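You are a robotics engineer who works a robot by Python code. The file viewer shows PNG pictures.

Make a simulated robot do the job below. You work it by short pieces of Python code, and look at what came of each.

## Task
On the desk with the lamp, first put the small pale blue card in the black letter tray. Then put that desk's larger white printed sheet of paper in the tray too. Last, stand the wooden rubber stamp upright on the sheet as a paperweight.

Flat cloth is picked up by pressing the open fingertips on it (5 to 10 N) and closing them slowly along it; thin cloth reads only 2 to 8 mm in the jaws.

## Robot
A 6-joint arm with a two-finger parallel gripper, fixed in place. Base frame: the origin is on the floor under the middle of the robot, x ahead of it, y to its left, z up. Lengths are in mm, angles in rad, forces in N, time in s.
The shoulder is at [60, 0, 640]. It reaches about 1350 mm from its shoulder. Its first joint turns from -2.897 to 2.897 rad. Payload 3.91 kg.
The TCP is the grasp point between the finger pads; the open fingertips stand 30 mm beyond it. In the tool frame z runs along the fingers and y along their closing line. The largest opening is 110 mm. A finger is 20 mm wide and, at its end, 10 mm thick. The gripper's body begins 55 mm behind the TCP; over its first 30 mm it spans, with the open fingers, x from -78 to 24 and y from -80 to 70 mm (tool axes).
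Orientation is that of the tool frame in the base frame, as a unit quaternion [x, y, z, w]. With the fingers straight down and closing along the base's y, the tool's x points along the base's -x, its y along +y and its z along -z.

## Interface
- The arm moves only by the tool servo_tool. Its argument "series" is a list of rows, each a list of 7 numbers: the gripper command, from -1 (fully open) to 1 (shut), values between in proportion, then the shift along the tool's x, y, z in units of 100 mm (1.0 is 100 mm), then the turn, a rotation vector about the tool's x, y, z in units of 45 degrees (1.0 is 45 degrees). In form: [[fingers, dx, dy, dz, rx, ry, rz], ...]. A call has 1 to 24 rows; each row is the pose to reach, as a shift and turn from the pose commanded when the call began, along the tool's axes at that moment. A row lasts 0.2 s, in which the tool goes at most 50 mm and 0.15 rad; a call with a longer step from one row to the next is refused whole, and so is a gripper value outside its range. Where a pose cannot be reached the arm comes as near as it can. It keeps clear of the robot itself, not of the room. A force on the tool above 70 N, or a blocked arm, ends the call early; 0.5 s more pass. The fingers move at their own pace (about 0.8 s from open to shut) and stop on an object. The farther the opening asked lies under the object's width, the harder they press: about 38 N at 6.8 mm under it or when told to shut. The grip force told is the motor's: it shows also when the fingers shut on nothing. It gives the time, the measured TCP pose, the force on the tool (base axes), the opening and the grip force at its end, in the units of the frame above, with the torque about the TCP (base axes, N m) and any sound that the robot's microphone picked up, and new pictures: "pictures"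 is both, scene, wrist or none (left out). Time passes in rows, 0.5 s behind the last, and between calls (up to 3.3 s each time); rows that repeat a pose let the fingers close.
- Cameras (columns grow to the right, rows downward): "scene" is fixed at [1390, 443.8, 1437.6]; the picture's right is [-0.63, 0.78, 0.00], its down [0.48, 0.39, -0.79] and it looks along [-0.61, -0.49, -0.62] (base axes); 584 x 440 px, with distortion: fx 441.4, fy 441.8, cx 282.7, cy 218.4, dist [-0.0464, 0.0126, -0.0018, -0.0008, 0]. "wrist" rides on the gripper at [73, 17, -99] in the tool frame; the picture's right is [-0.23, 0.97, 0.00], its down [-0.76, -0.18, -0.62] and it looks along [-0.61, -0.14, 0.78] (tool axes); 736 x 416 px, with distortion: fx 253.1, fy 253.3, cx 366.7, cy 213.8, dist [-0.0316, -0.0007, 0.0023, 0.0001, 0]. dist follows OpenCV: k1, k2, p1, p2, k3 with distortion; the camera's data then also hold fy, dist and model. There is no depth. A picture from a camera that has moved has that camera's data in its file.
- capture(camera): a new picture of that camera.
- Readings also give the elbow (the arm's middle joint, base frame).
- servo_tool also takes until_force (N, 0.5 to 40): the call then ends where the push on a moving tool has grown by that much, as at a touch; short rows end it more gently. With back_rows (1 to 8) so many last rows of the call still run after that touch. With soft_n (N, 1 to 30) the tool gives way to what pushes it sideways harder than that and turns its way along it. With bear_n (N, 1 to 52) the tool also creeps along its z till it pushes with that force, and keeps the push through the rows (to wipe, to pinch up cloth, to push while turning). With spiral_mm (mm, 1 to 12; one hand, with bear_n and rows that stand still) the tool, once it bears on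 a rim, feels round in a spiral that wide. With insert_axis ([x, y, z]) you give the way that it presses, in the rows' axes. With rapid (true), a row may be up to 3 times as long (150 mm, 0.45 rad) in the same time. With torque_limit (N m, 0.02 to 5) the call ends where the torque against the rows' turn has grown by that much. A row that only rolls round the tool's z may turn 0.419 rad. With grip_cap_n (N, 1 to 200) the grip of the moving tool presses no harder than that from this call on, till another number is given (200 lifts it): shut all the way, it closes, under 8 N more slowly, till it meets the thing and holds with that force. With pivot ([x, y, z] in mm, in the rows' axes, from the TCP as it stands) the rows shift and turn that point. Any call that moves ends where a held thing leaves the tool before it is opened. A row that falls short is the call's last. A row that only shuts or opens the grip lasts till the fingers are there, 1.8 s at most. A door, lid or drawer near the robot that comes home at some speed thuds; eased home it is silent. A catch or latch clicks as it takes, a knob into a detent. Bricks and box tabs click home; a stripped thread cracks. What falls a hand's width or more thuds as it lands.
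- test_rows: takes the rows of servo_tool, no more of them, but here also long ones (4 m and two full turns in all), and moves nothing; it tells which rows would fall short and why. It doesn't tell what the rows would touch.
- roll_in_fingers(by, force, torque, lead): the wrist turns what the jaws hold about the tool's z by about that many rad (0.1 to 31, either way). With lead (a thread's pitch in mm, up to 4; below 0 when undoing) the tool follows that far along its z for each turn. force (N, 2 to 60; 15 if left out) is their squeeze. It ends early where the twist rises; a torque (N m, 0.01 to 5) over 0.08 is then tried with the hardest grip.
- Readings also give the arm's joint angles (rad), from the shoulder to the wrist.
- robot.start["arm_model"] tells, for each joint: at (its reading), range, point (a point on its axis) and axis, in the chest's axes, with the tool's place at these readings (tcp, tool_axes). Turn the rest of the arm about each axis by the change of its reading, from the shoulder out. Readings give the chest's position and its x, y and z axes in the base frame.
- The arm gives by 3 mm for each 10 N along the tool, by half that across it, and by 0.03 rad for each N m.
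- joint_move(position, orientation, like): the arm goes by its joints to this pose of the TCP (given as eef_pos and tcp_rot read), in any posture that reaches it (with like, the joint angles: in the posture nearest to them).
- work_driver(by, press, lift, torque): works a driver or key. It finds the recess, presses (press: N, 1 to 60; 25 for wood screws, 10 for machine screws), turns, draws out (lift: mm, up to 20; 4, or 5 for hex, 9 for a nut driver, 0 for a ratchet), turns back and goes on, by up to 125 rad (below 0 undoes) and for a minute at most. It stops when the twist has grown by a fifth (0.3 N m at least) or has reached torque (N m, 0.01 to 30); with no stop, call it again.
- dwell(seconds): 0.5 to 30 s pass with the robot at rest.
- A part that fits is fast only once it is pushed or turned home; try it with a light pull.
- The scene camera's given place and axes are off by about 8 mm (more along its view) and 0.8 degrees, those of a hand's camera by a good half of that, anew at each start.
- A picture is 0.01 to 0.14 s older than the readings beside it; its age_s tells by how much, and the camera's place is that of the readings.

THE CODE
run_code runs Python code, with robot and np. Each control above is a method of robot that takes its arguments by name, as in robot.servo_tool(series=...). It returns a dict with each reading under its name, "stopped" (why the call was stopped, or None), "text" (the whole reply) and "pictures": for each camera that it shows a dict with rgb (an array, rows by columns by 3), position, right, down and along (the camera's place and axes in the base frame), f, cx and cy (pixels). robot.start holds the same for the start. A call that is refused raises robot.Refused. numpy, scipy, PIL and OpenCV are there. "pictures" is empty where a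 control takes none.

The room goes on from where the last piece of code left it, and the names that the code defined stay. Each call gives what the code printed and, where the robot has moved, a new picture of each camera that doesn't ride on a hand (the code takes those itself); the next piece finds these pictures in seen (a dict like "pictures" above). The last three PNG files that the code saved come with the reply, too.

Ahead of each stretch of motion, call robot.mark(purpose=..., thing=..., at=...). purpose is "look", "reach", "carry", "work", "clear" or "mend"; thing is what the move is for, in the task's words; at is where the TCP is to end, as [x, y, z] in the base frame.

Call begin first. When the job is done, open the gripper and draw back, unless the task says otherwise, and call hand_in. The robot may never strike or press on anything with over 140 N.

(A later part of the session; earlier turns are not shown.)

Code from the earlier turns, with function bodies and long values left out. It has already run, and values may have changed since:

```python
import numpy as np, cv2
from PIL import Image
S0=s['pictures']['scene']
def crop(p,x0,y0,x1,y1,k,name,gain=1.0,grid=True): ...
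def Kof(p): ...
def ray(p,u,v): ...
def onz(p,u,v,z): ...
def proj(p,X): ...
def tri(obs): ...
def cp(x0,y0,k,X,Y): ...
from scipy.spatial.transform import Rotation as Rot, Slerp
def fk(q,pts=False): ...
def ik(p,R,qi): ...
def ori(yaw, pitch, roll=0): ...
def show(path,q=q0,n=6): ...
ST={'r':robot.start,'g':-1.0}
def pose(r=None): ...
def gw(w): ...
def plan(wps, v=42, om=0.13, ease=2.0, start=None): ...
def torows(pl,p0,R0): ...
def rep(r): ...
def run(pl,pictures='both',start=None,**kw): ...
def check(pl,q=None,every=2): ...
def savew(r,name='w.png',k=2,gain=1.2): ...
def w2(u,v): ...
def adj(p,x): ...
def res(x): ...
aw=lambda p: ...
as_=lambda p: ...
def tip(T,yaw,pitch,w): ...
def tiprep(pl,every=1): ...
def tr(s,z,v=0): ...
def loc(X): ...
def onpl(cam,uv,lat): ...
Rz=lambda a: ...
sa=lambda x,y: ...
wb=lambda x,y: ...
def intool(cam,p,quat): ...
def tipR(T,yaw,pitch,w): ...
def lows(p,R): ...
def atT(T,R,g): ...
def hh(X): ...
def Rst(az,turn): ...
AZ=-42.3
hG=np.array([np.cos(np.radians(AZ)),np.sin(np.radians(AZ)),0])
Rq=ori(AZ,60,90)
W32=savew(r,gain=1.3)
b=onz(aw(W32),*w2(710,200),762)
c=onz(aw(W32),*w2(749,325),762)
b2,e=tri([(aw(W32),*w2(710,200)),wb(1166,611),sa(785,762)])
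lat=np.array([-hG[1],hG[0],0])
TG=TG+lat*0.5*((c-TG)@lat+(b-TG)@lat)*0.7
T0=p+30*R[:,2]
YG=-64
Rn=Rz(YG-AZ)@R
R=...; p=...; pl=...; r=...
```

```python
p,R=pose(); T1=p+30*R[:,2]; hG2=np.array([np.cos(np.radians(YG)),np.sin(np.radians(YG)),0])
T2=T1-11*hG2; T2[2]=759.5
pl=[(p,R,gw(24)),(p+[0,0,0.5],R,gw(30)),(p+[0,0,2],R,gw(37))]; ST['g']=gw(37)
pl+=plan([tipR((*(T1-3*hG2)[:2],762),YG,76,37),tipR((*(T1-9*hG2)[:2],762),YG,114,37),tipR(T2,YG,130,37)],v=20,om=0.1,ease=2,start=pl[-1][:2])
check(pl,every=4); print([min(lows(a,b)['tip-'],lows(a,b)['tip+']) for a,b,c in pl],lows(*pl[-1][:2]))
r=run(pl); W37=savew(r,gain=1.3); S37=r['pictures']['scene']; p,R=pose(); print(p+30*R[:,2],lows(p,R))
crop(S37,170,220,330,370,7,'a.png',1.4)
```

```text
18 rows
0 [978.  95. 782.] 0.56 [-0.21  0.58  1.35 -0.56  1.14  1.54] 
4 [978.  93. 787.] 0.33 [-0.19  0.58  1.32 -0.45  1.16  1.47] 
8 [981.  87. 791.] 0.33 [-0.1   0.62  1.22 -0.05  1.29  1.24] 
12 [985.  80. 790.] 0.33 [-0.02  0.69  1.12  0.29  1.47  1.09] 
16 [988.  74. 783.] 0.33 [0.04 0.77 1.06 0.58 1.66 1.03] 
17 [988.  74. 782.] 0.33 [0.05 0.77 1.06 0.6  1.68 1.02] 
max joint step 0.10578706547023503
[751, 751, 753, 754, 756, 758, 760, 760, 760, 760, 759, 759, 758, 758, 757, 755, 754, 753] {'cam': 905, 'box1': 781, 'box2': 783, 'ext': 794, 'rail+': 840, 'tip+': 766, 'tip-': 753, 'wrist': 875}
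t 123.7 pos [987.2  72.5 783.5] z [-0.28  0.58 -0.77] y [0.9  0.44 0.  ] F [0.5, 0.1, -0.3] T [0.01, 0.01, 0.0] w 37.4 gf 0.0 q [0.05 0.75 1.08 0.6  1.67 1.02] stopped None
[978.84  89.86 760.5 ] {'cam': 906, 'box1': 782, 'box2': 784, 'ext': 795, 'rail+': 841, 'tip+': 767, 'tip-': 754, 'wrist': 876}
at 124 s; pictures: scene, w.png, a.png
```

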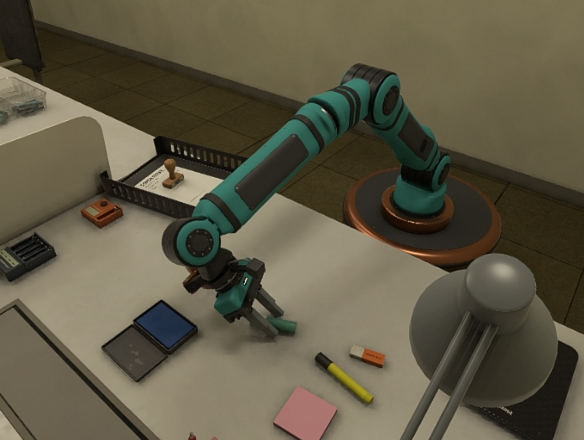

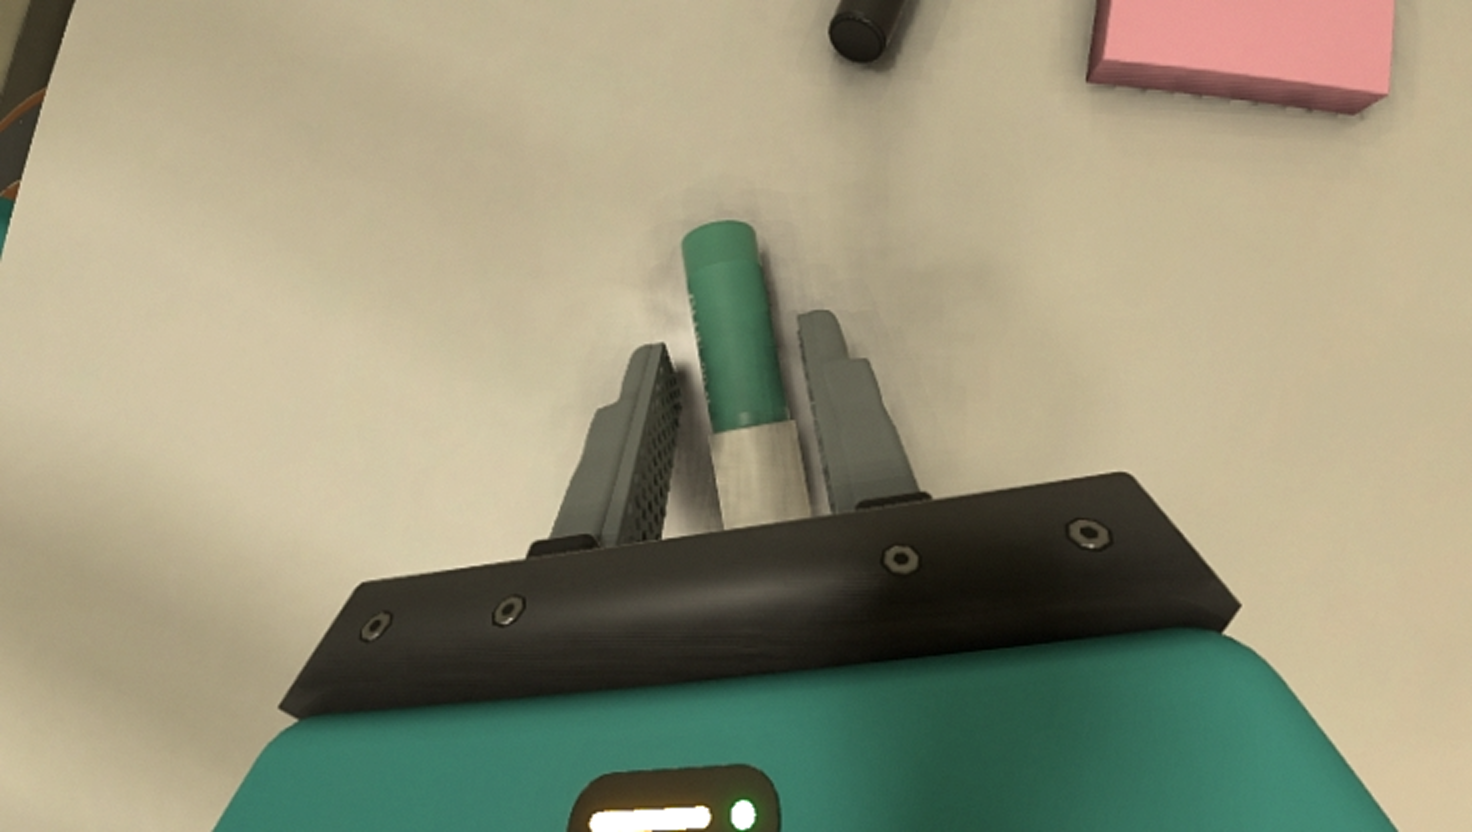

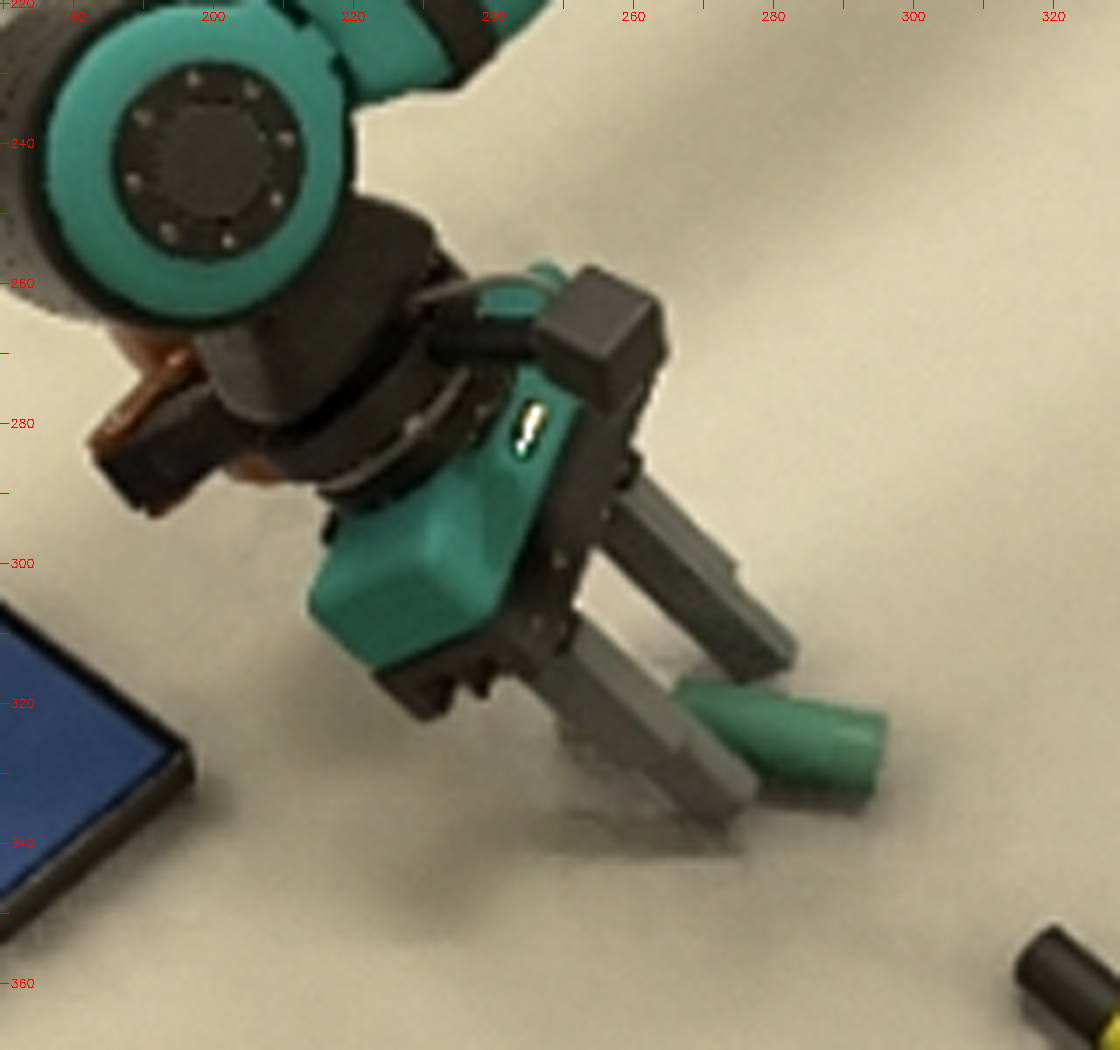

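```python
p,R=pose(); p2=p+[0,0,-2.3]
pl=[(p+[0,0,-1.5],R,gw(33)),(p2,R,gw(28)),(p2,R,gw(24)),(p2,R,gw(19)),(p2,R,1.0),(p2,R,1.0)]
r=run(pl); W38=savew(r,gain=1.3); p,R=pose(); T=p+30*R[:,2]; print(T,lows(p,R))
def hh(X): return np.round([(X-T)@hG2,(X-T)@R[:,1],X[2]],1)
print('base rim',hh(onz(aw(W38),*w2(718,219),772.5)),'cap start',hh(onz(aw(W38),*w2(753,424),773)))
```

```text
t 125.3 pos [988.   73.4 780.2] z [-0.28  0.58 -0.77] y [ 0.9   0.44 -0.  ] F [-0.5, -0.1, 1.8] T [-0.03, -0.03, -0.02] w 20.5 gf 36.7 q [0.05 0.75 1.07 0.6  1.67 1.02] stopped None
[979.61  90.72 757.18] {'cam': 902, 'box1': 779, 'box2': 781, 'ext': 792, 'rail+': 838, 'tip+': 764, 'tip-': 751, 'wrist': 872}
base rim [-35.6   2.3 772.5] cap start [ 21.    2.2 773. ]
at 125 s; pictures: scene, w.png
```

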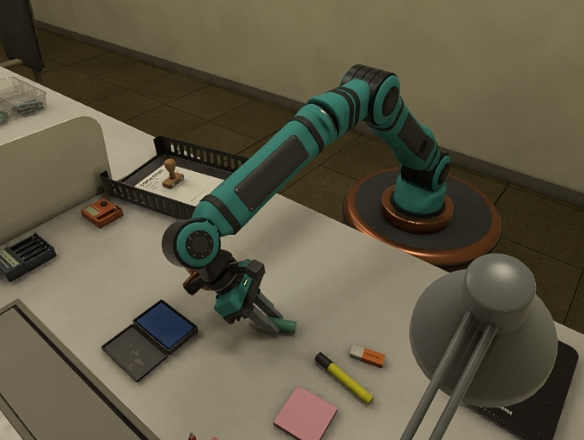

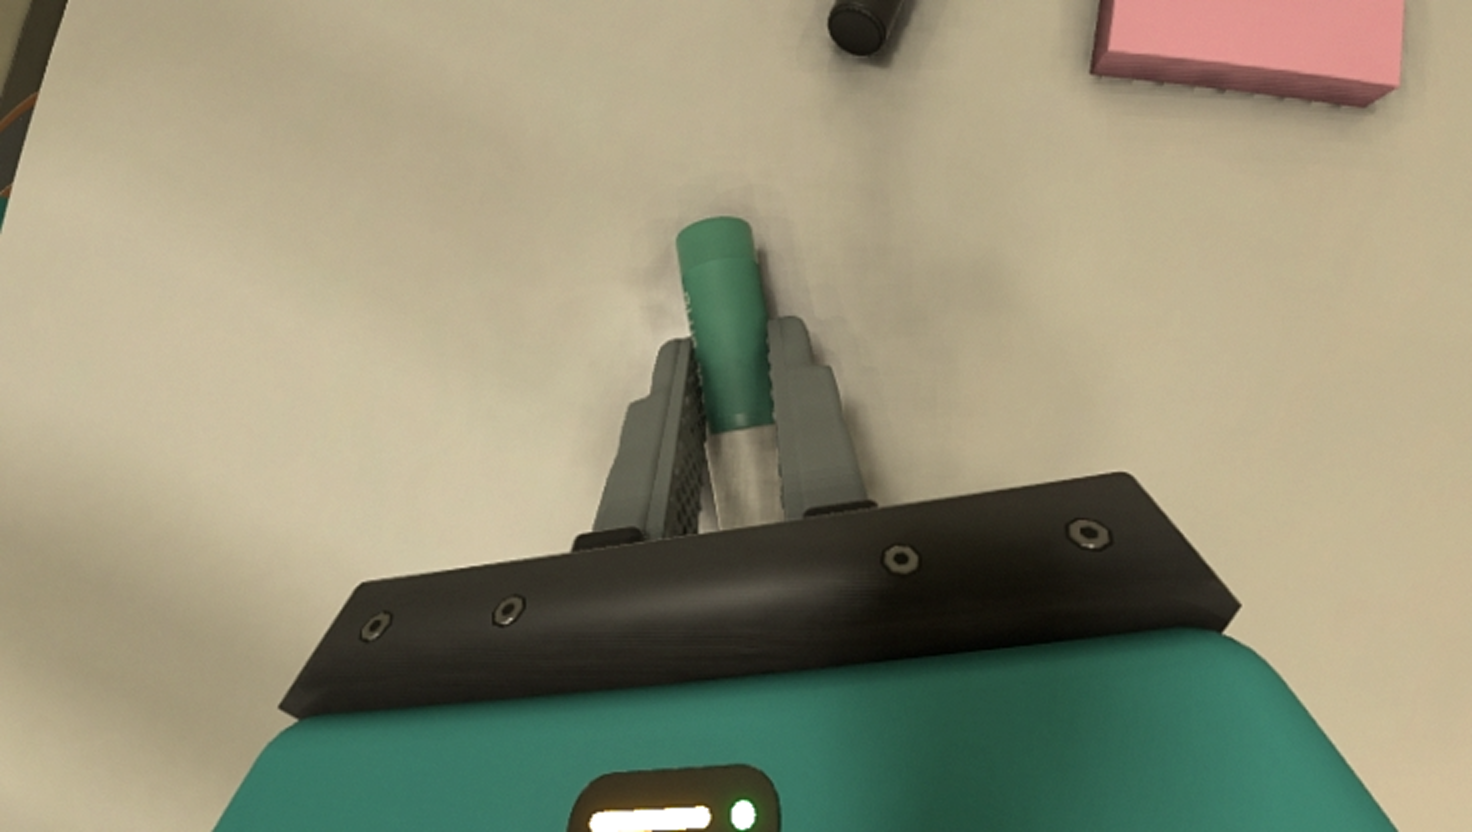

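```python
p,R=pose(); T=p+30*R[:,2]
yS=R[:,1].copy(); yS[2]=0; yS/=np.linalg.norm(yS); azS=np.degrees(np.arctan2(yS[1],yS[0]))-90
Rg2=R.copy()
def Rst(az,turn): return Rz(az-azS)@Rot.from_rotvec(-np.radians(turn)*yS).as_matrix()@Rg2
AL=-66; hA=np.array([np.cos(np.radians(AL)),np.sin(np.radians(AL)),0])
TP=np.array([1148.4,63.3,786])+5*hA; Rf=Rst(AL,89.4); print(Rf[:,2],Rf[:,1])
pl=plan([atT(T+[4,0,32],Rst(azS,7),1),atT((1060,74,825),Rst(-65,52),1),atT(TP+[-8,1,26],Rst(AL,86),1),atT(TP+[0,0,8],Rf,1)],v=22,om=0.1,ease=2.5)
check(pl,every=4)
foot=Rg2.T@(T-35.6*hG2+[0,0,5]-p)
print([int((a+b@foot)[2]) for a,b,c in pl],[min(lows(a,b)['cam'],lows(a,b)['box1']) for a,b,c in pl])
robot.mark(purpose='mend',thing='glue stick',at=[float(x) for x in TP-30*Rf[:,2]])
r=run(pl); W39=savew(r,gain=1.3); S39=r['pictures']['scene']; p,R=pose(); print('foot',p+R@foot,'axis',R@Rg2.T@hG2)
crop(S39,140,270,320,430,6,'a.png',1.4)
```

```text
[ 0.31 -0.69 -0.65] [ 0.91  0.41 -0.  ]
19 rows
0 [988.  74. 785.] 1.0 [0.04 0.77 1.06 0.59 1.67 1.03] 
4 [1002.   78.  833.] 1.0 [-0.01  0.72  0.99  0.33  1.59  1.11] 
8 [1039.   79.  852.] 1.0 [-0.09  0.73  0.91 -0.03  1.49  1.22] 
12 [1083.   80.  852.] 1.0 [-0.16  0.78  0.85 -0.42  1.4   1.35] 
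16 [1136.   79.  830.] 1.0 [-0.21  0.89  0.78 -0.82  1.35  1.5 ] 
18 [1141.   80.  813.] 1.0 [-0.21  0.9   0.8  -0.87  1.33  1.54] 
max joint step 0.10293905297891215
[765, 776, 790, 795, 798, 800, 801, 802, 802, 801, 799, 797, 794, 791, 787, 782, 774, 762, 758] [785, 803, 832, 855, 875, 894, 911, 926, 939, 938, 929, 917, 903, 888, 871, 852, 830, 813, 807]
t 129.5 pos [1141.2   80.8  813.5] z [ 0.31 -0.69 -0.65] y [0.91 0.41 0.  ] F [-0.3, 0.1, -0.9] T [0.02, -0.04, -0.01] w 20.2 gf 36.7 q [-0.22  0.88  0.83 -0.87  1.32  1.55] stopped None
foot [1148.36   64.89  758.47] axis [ 0.   -0.01  1.  ]
at 129 s; pictures: scene, w.png, a.png
```

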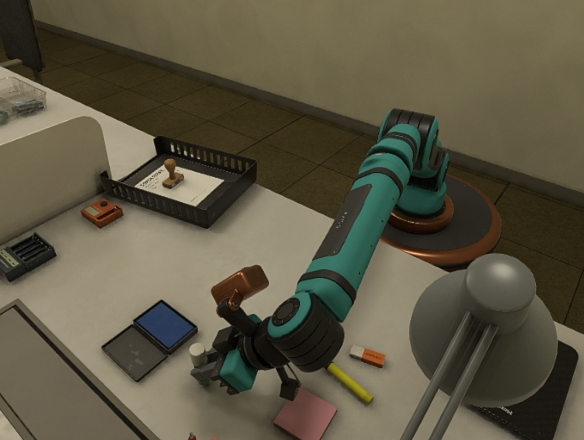

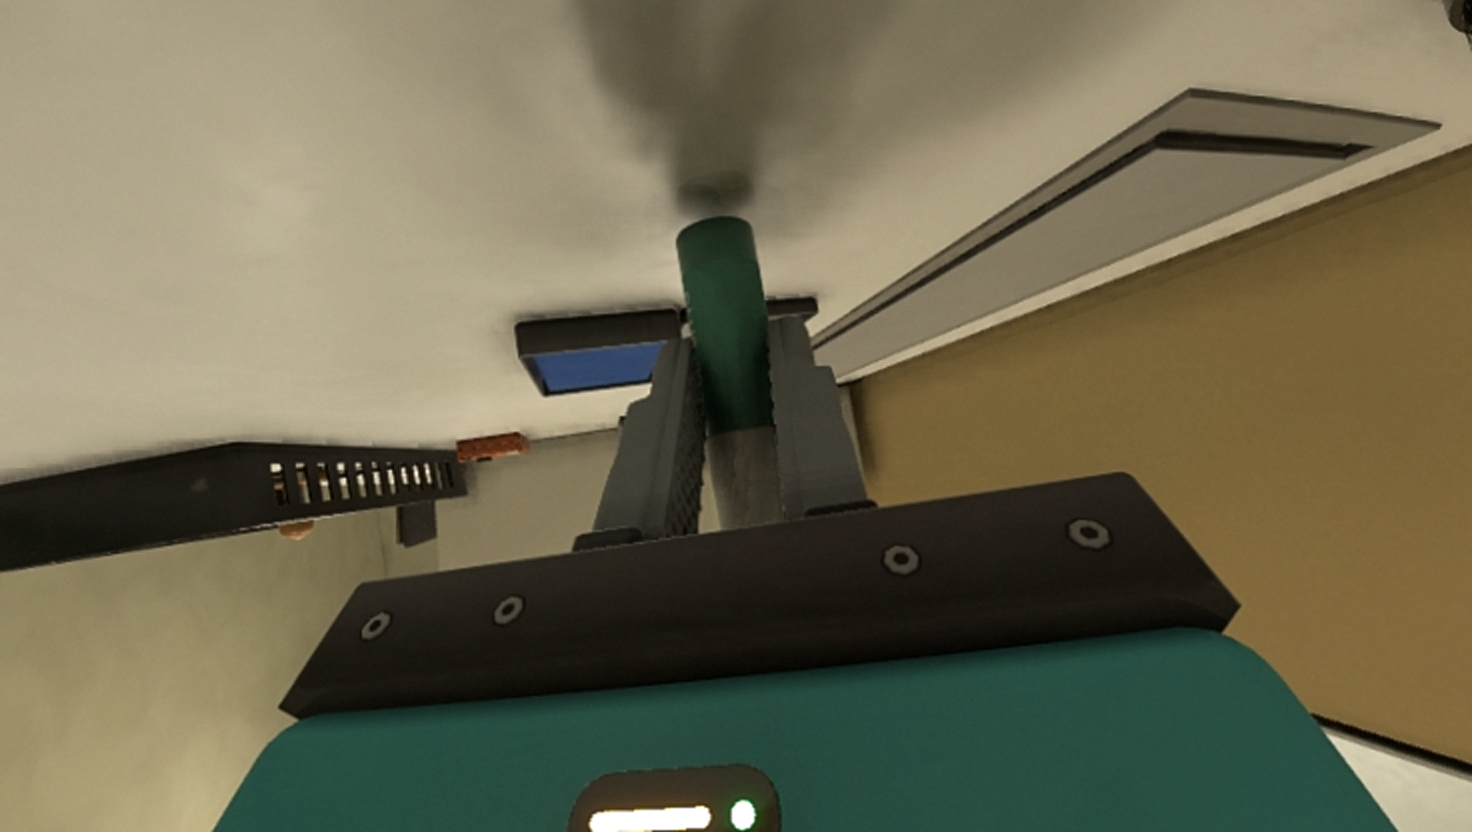

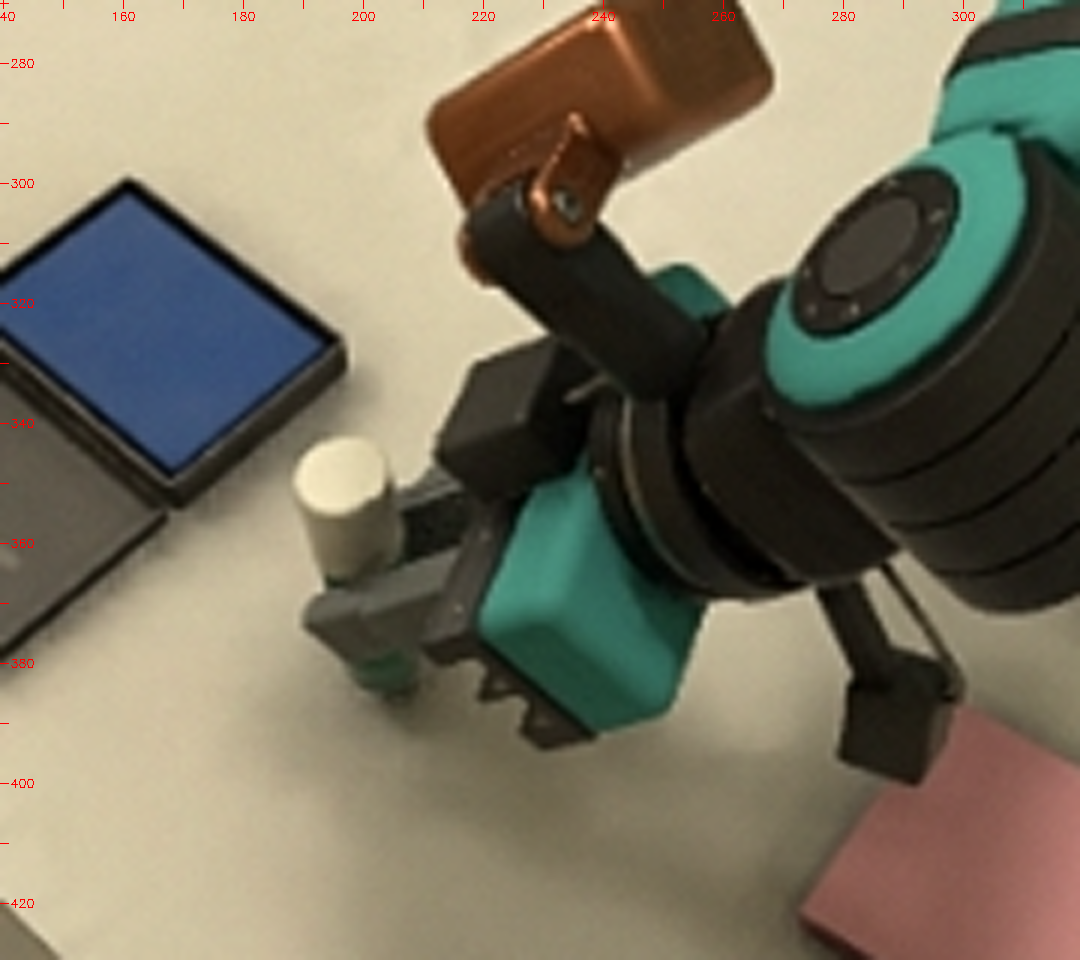

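```python
p,R=pose()
dz=np.cumsum([2,2]+[1.4]*7)
pl=[(p+np.array([0,0,-d]),R,1.0) for d in dz]
r=run(pl,until_force=2.5); W40=savew(r,gain=1.3); p,R=pose(); print('foot',p+R@foot)
crop(r['pictures']['scene'],170,330,270,440,8,'a.png',1.3)
```

```text
t 131.5 pos [1140.7   80.6  804.9] z [ 0.31 -0.69 -0.65] y [0.91 0.41 0.  ] F [0.2, 0.7, 0.1] T [-0.01, 0.03, 0.02] w 20.2 gf 36.8 q [-0.21  0.88  0.83 -0.87  1.32  1.56] stopped stopped in row 8: the force on the tool changed by as much as was asked; the commanded pose now lies on the row's line, as far along as the tool got
time: 131.5
eef_pos: [1140.7, 80.6, 804.9]
tcp_rot: [0.496, 0.761, -0.226, 0.351]
force: [0.2, 0.7, 0.1]
torque: [-0.01, 0.03, 0.02]
width: 20.2
gripper_force: 36.8
joint angles: [-0.215, 0.883, 0.0, 0.833, -0.873, 1.316, 1.559]
elbow: [536.5, 105.3, 981.8]
joints allow a turn about the tool's z of: [1.396, -4.538]
chest position: [65.0, -0.1, 640.4]
chest axes: [[1.0, 0.0, -0.0066], [0.0, 1.0, -0.0011], [0.0066, 0.0011, 1.0]]
stopped in row 8: the force on the tool changed by as much as was asked; the commanded pose now lies on the row's line, as far along as the tool got
foot [1147.84   64.83  749.83]
at 132 s; pictures: scene, w.png, a.png
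```

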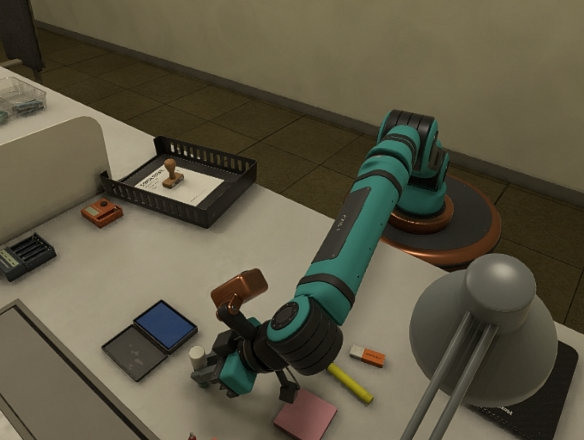

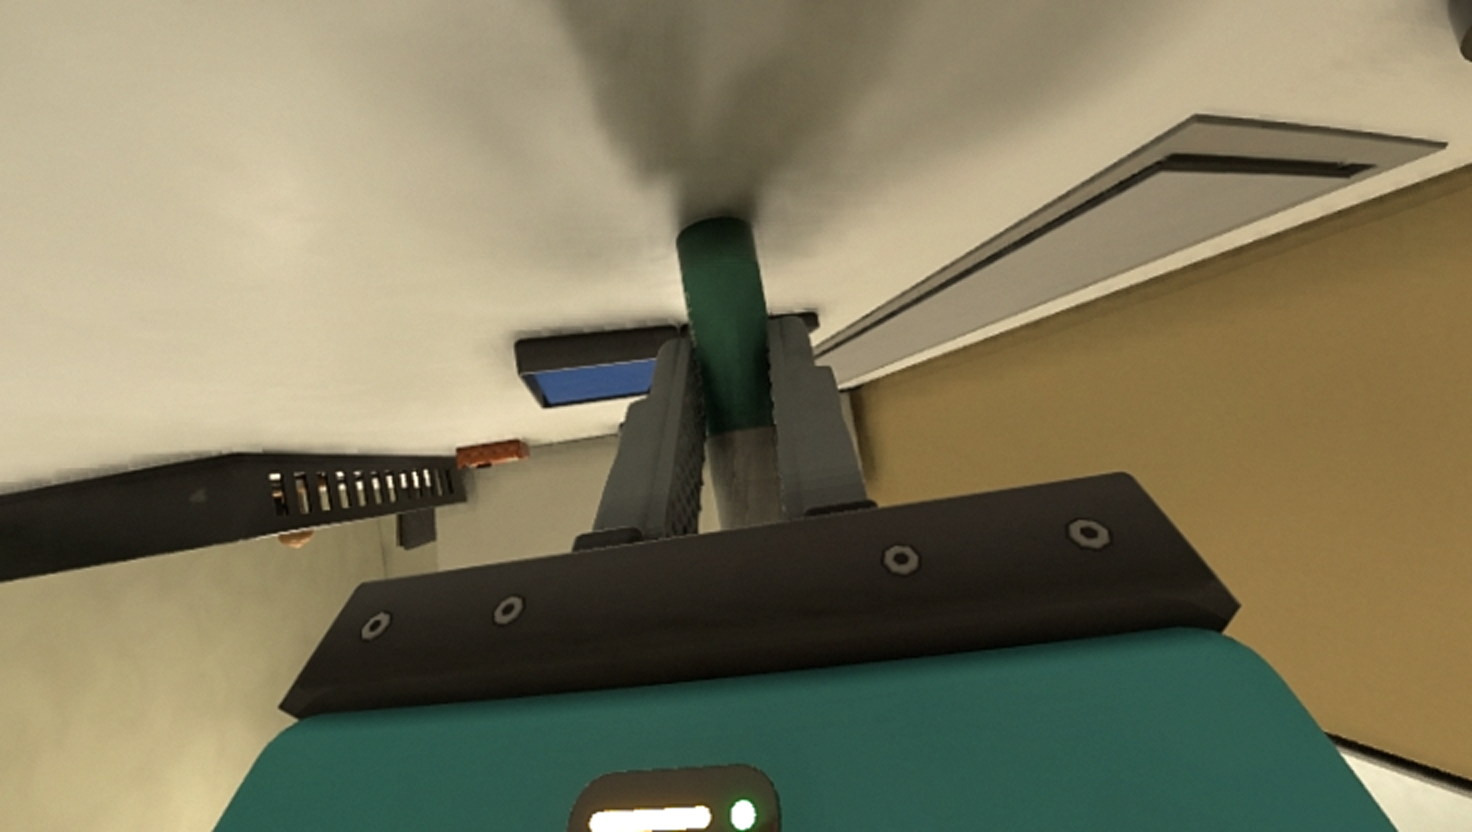

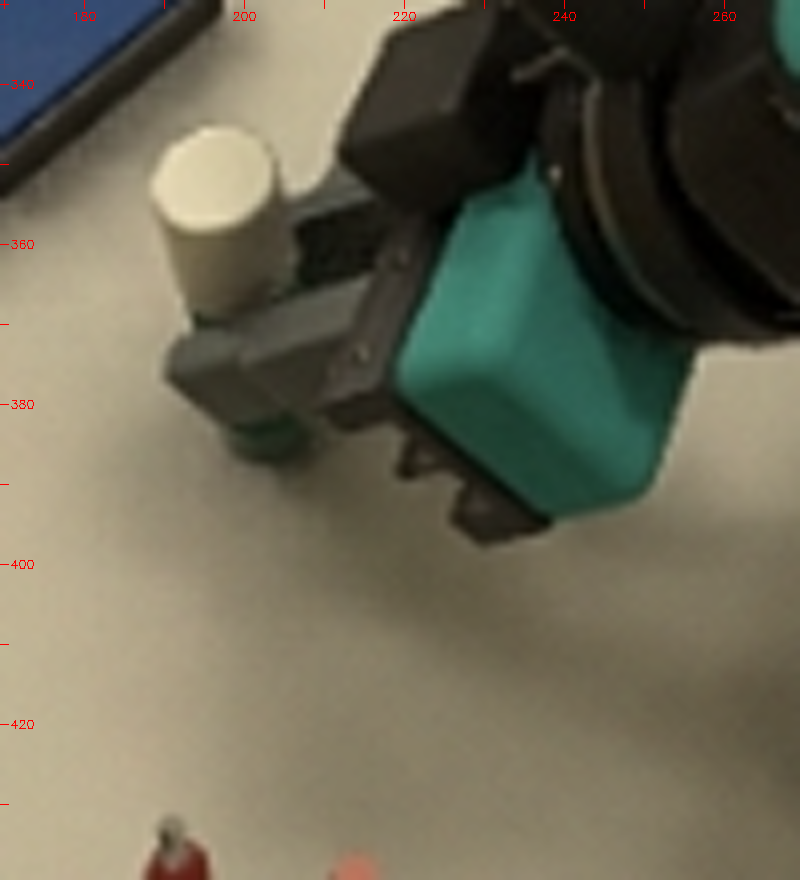

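```python
p,R=pose(); T=p+30*R[:,2]
robot.mark(purpose='clear',thing='glue stick',at=[850,70,985])
pl=[(p,R,gw(w)) for w in (24,29,38,50,60)]; ST['g']=gw(60)
pl+=plan([(p-28*R[:,2],R,gw(66)),(p-55*R[:,2]+[-14,0,6],R,gw(80)),tipR((1020,105,885),-55,52,105),tipR((858,65,957),-35,72,110)],v=36,om=0.1,ease=3,start=(p,R))
check(pl,every=4)
gp=np.array([1148,64.5])
print([int(min(np.linalg.norm((a+b@[sx*10,sy*(1-c)*27.5,30])[:2]-gp) for sx in (1,-1) for sy in (1,-1))-12) for a,b,c in pl[:13]],[int((a+30*b[:,2])[2]) for a,b,c in pl[:13]])
print('lamp',min(np.linalg.norm(a-205*b[:,2]-[1088,426,1115]) for a,b,c in pl))
r=run(pl); W41=savew(r,gain=1.3); S41=r['pictures']['scene']
Image.fromarray(np.hstack([S0['rgb'],S41['rgb']])).resize((584*3,660),Image.BICUBIC).save('a.png')
crop(S41,85,120,275,240,7,'b.png',1.5)
```

```text
19 rows
0 [1141.   81.  805.] 0.56 [-0.21  0.9   0.82 -0.87  1.32  1.55] 
4 [1141.   81.  805.] -0.09 [-0.21  0.9   0.82 -0.87  1.32  1.55] 
8 [1095.  119.  858.] -0.56 [-0.26  0.8   0.91 -0.86  1.35  1.57] 
12 [981. 118. 924.] -0.94 [-0.24  0.5   1.23 -0.59  1.2   1.3 ] 
16 [869.  80. 978.] -1.0 [-0.16  0.29  1.41 -0.28  1.2   0.89] 
18 [850.  70. 986.] -1.0 [-0.14  0.26  1.43 -0.23  1.22  0.81] 
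max joint step 0.11446729730011962
[0, 2, 7, 13, 18, 18, 20, 29, 33, 45, 65, 90, 116] [785, 785, 785, 785, 785, 788, 799, 817, 838, 855, 870, 884, 899]
lamp 214.2613415176141
t 136.3 pos [850.1  68.5 986. ] z [ 0.25 -0.18 -0.95] y [0.57 0.82 0.  ] F [0.9, 0.4, 0.2] T [-0.02, 0.02, 0.02] w 108.4 gf 0.1 q [-0.14  0.25  1.44 -0.23  1.22  0.81] stopped None
at 136 s; pictures: scene, w.png, a.png, b.png
```

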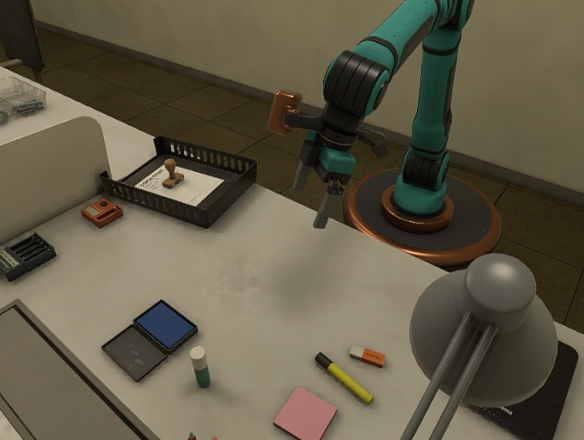

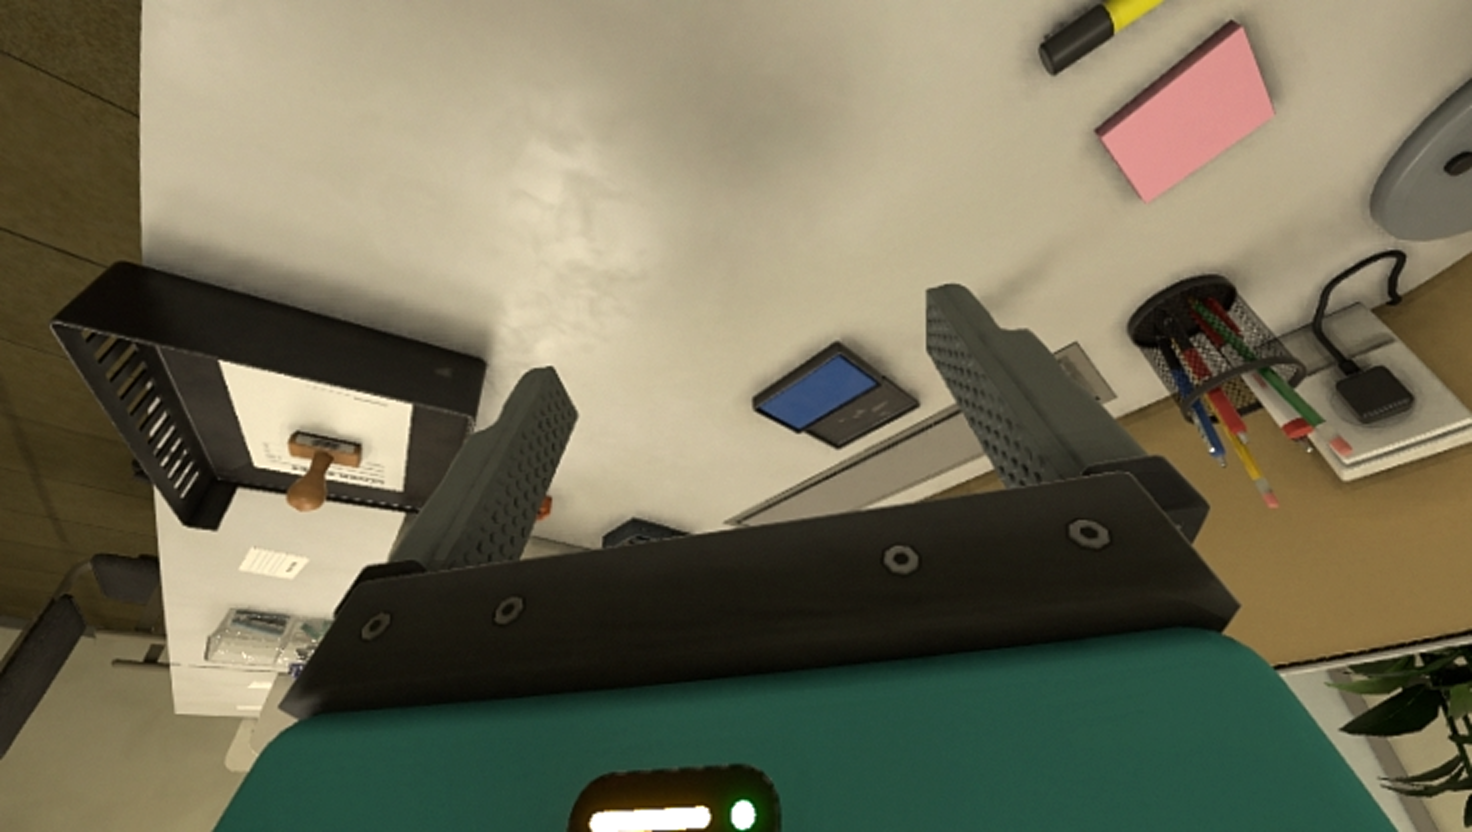

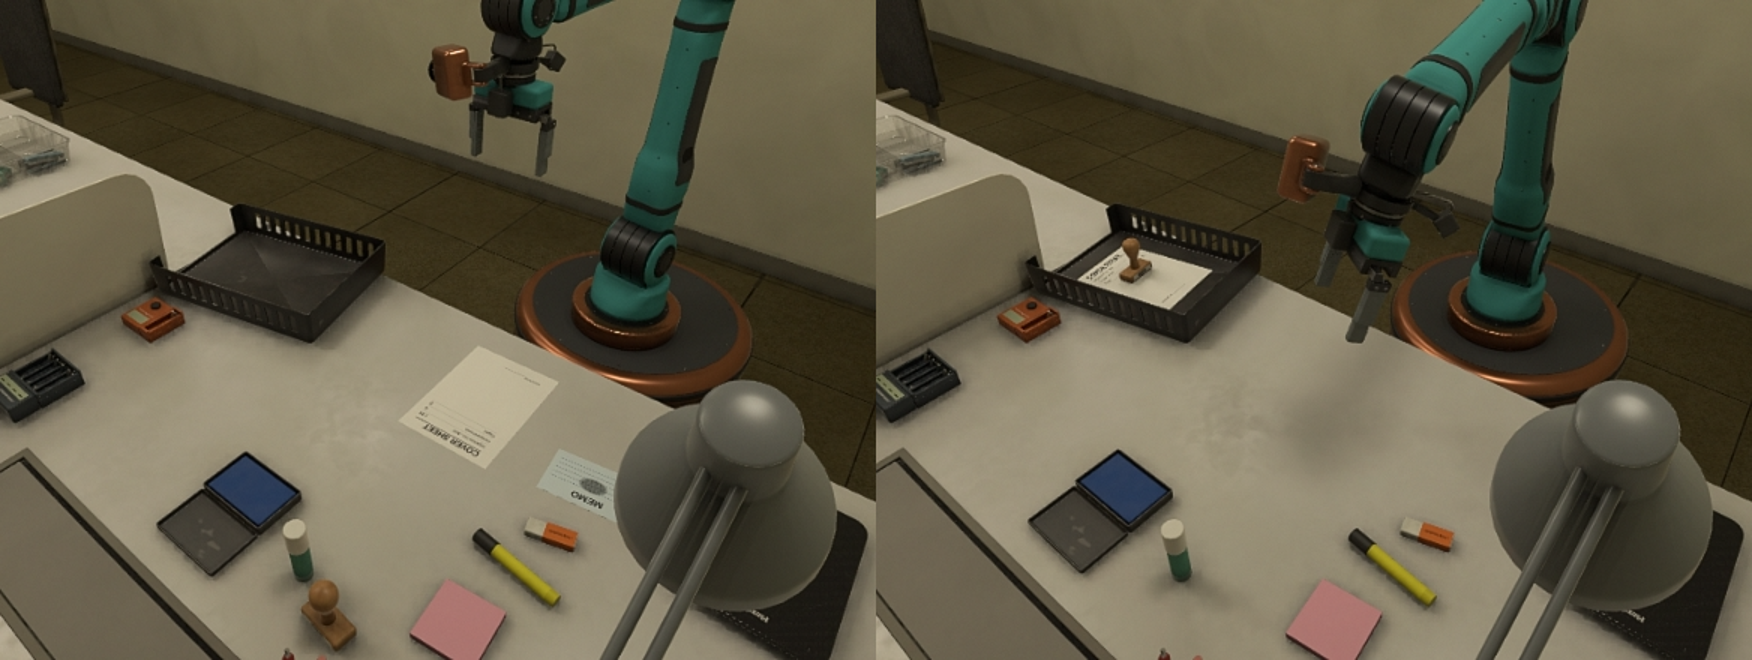

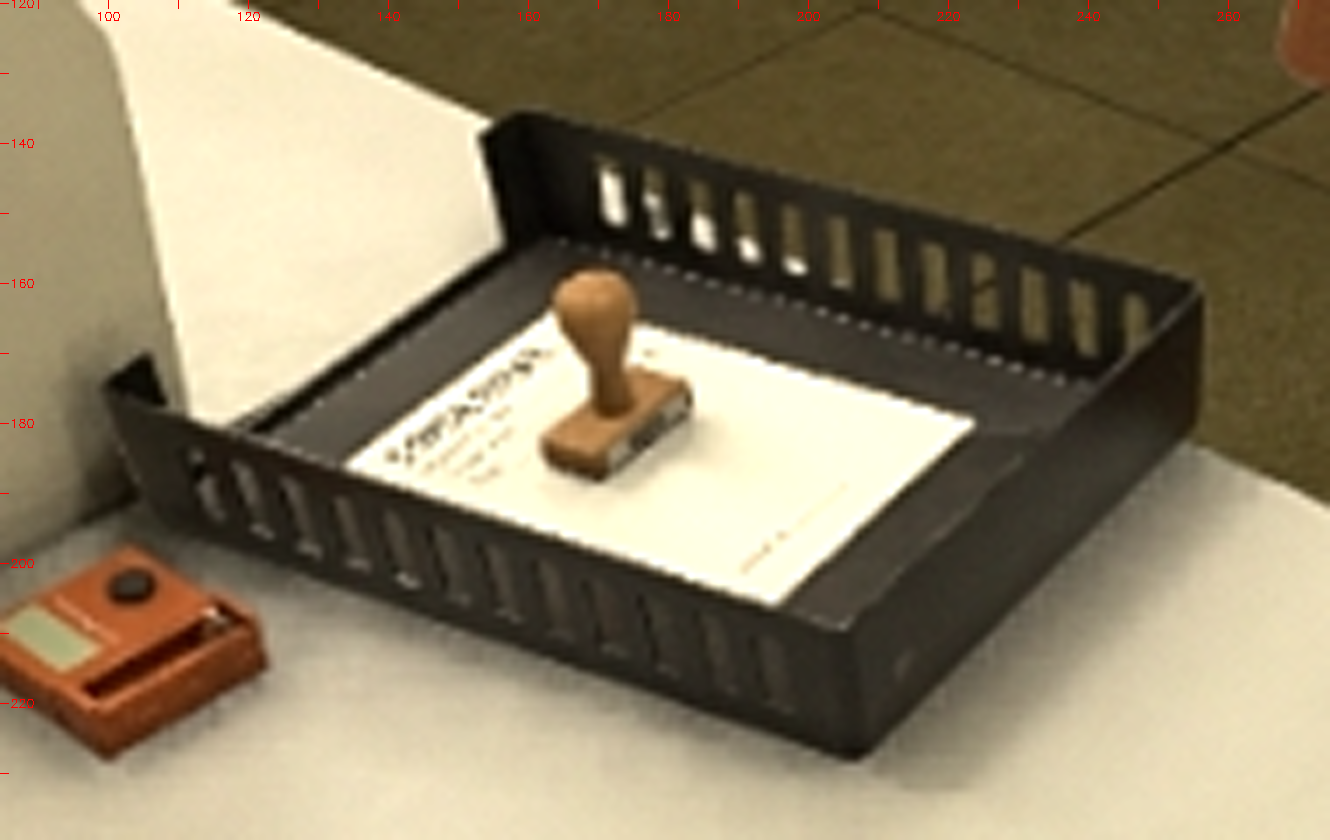

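Request:
hand_in()

```text
Handed in.
```

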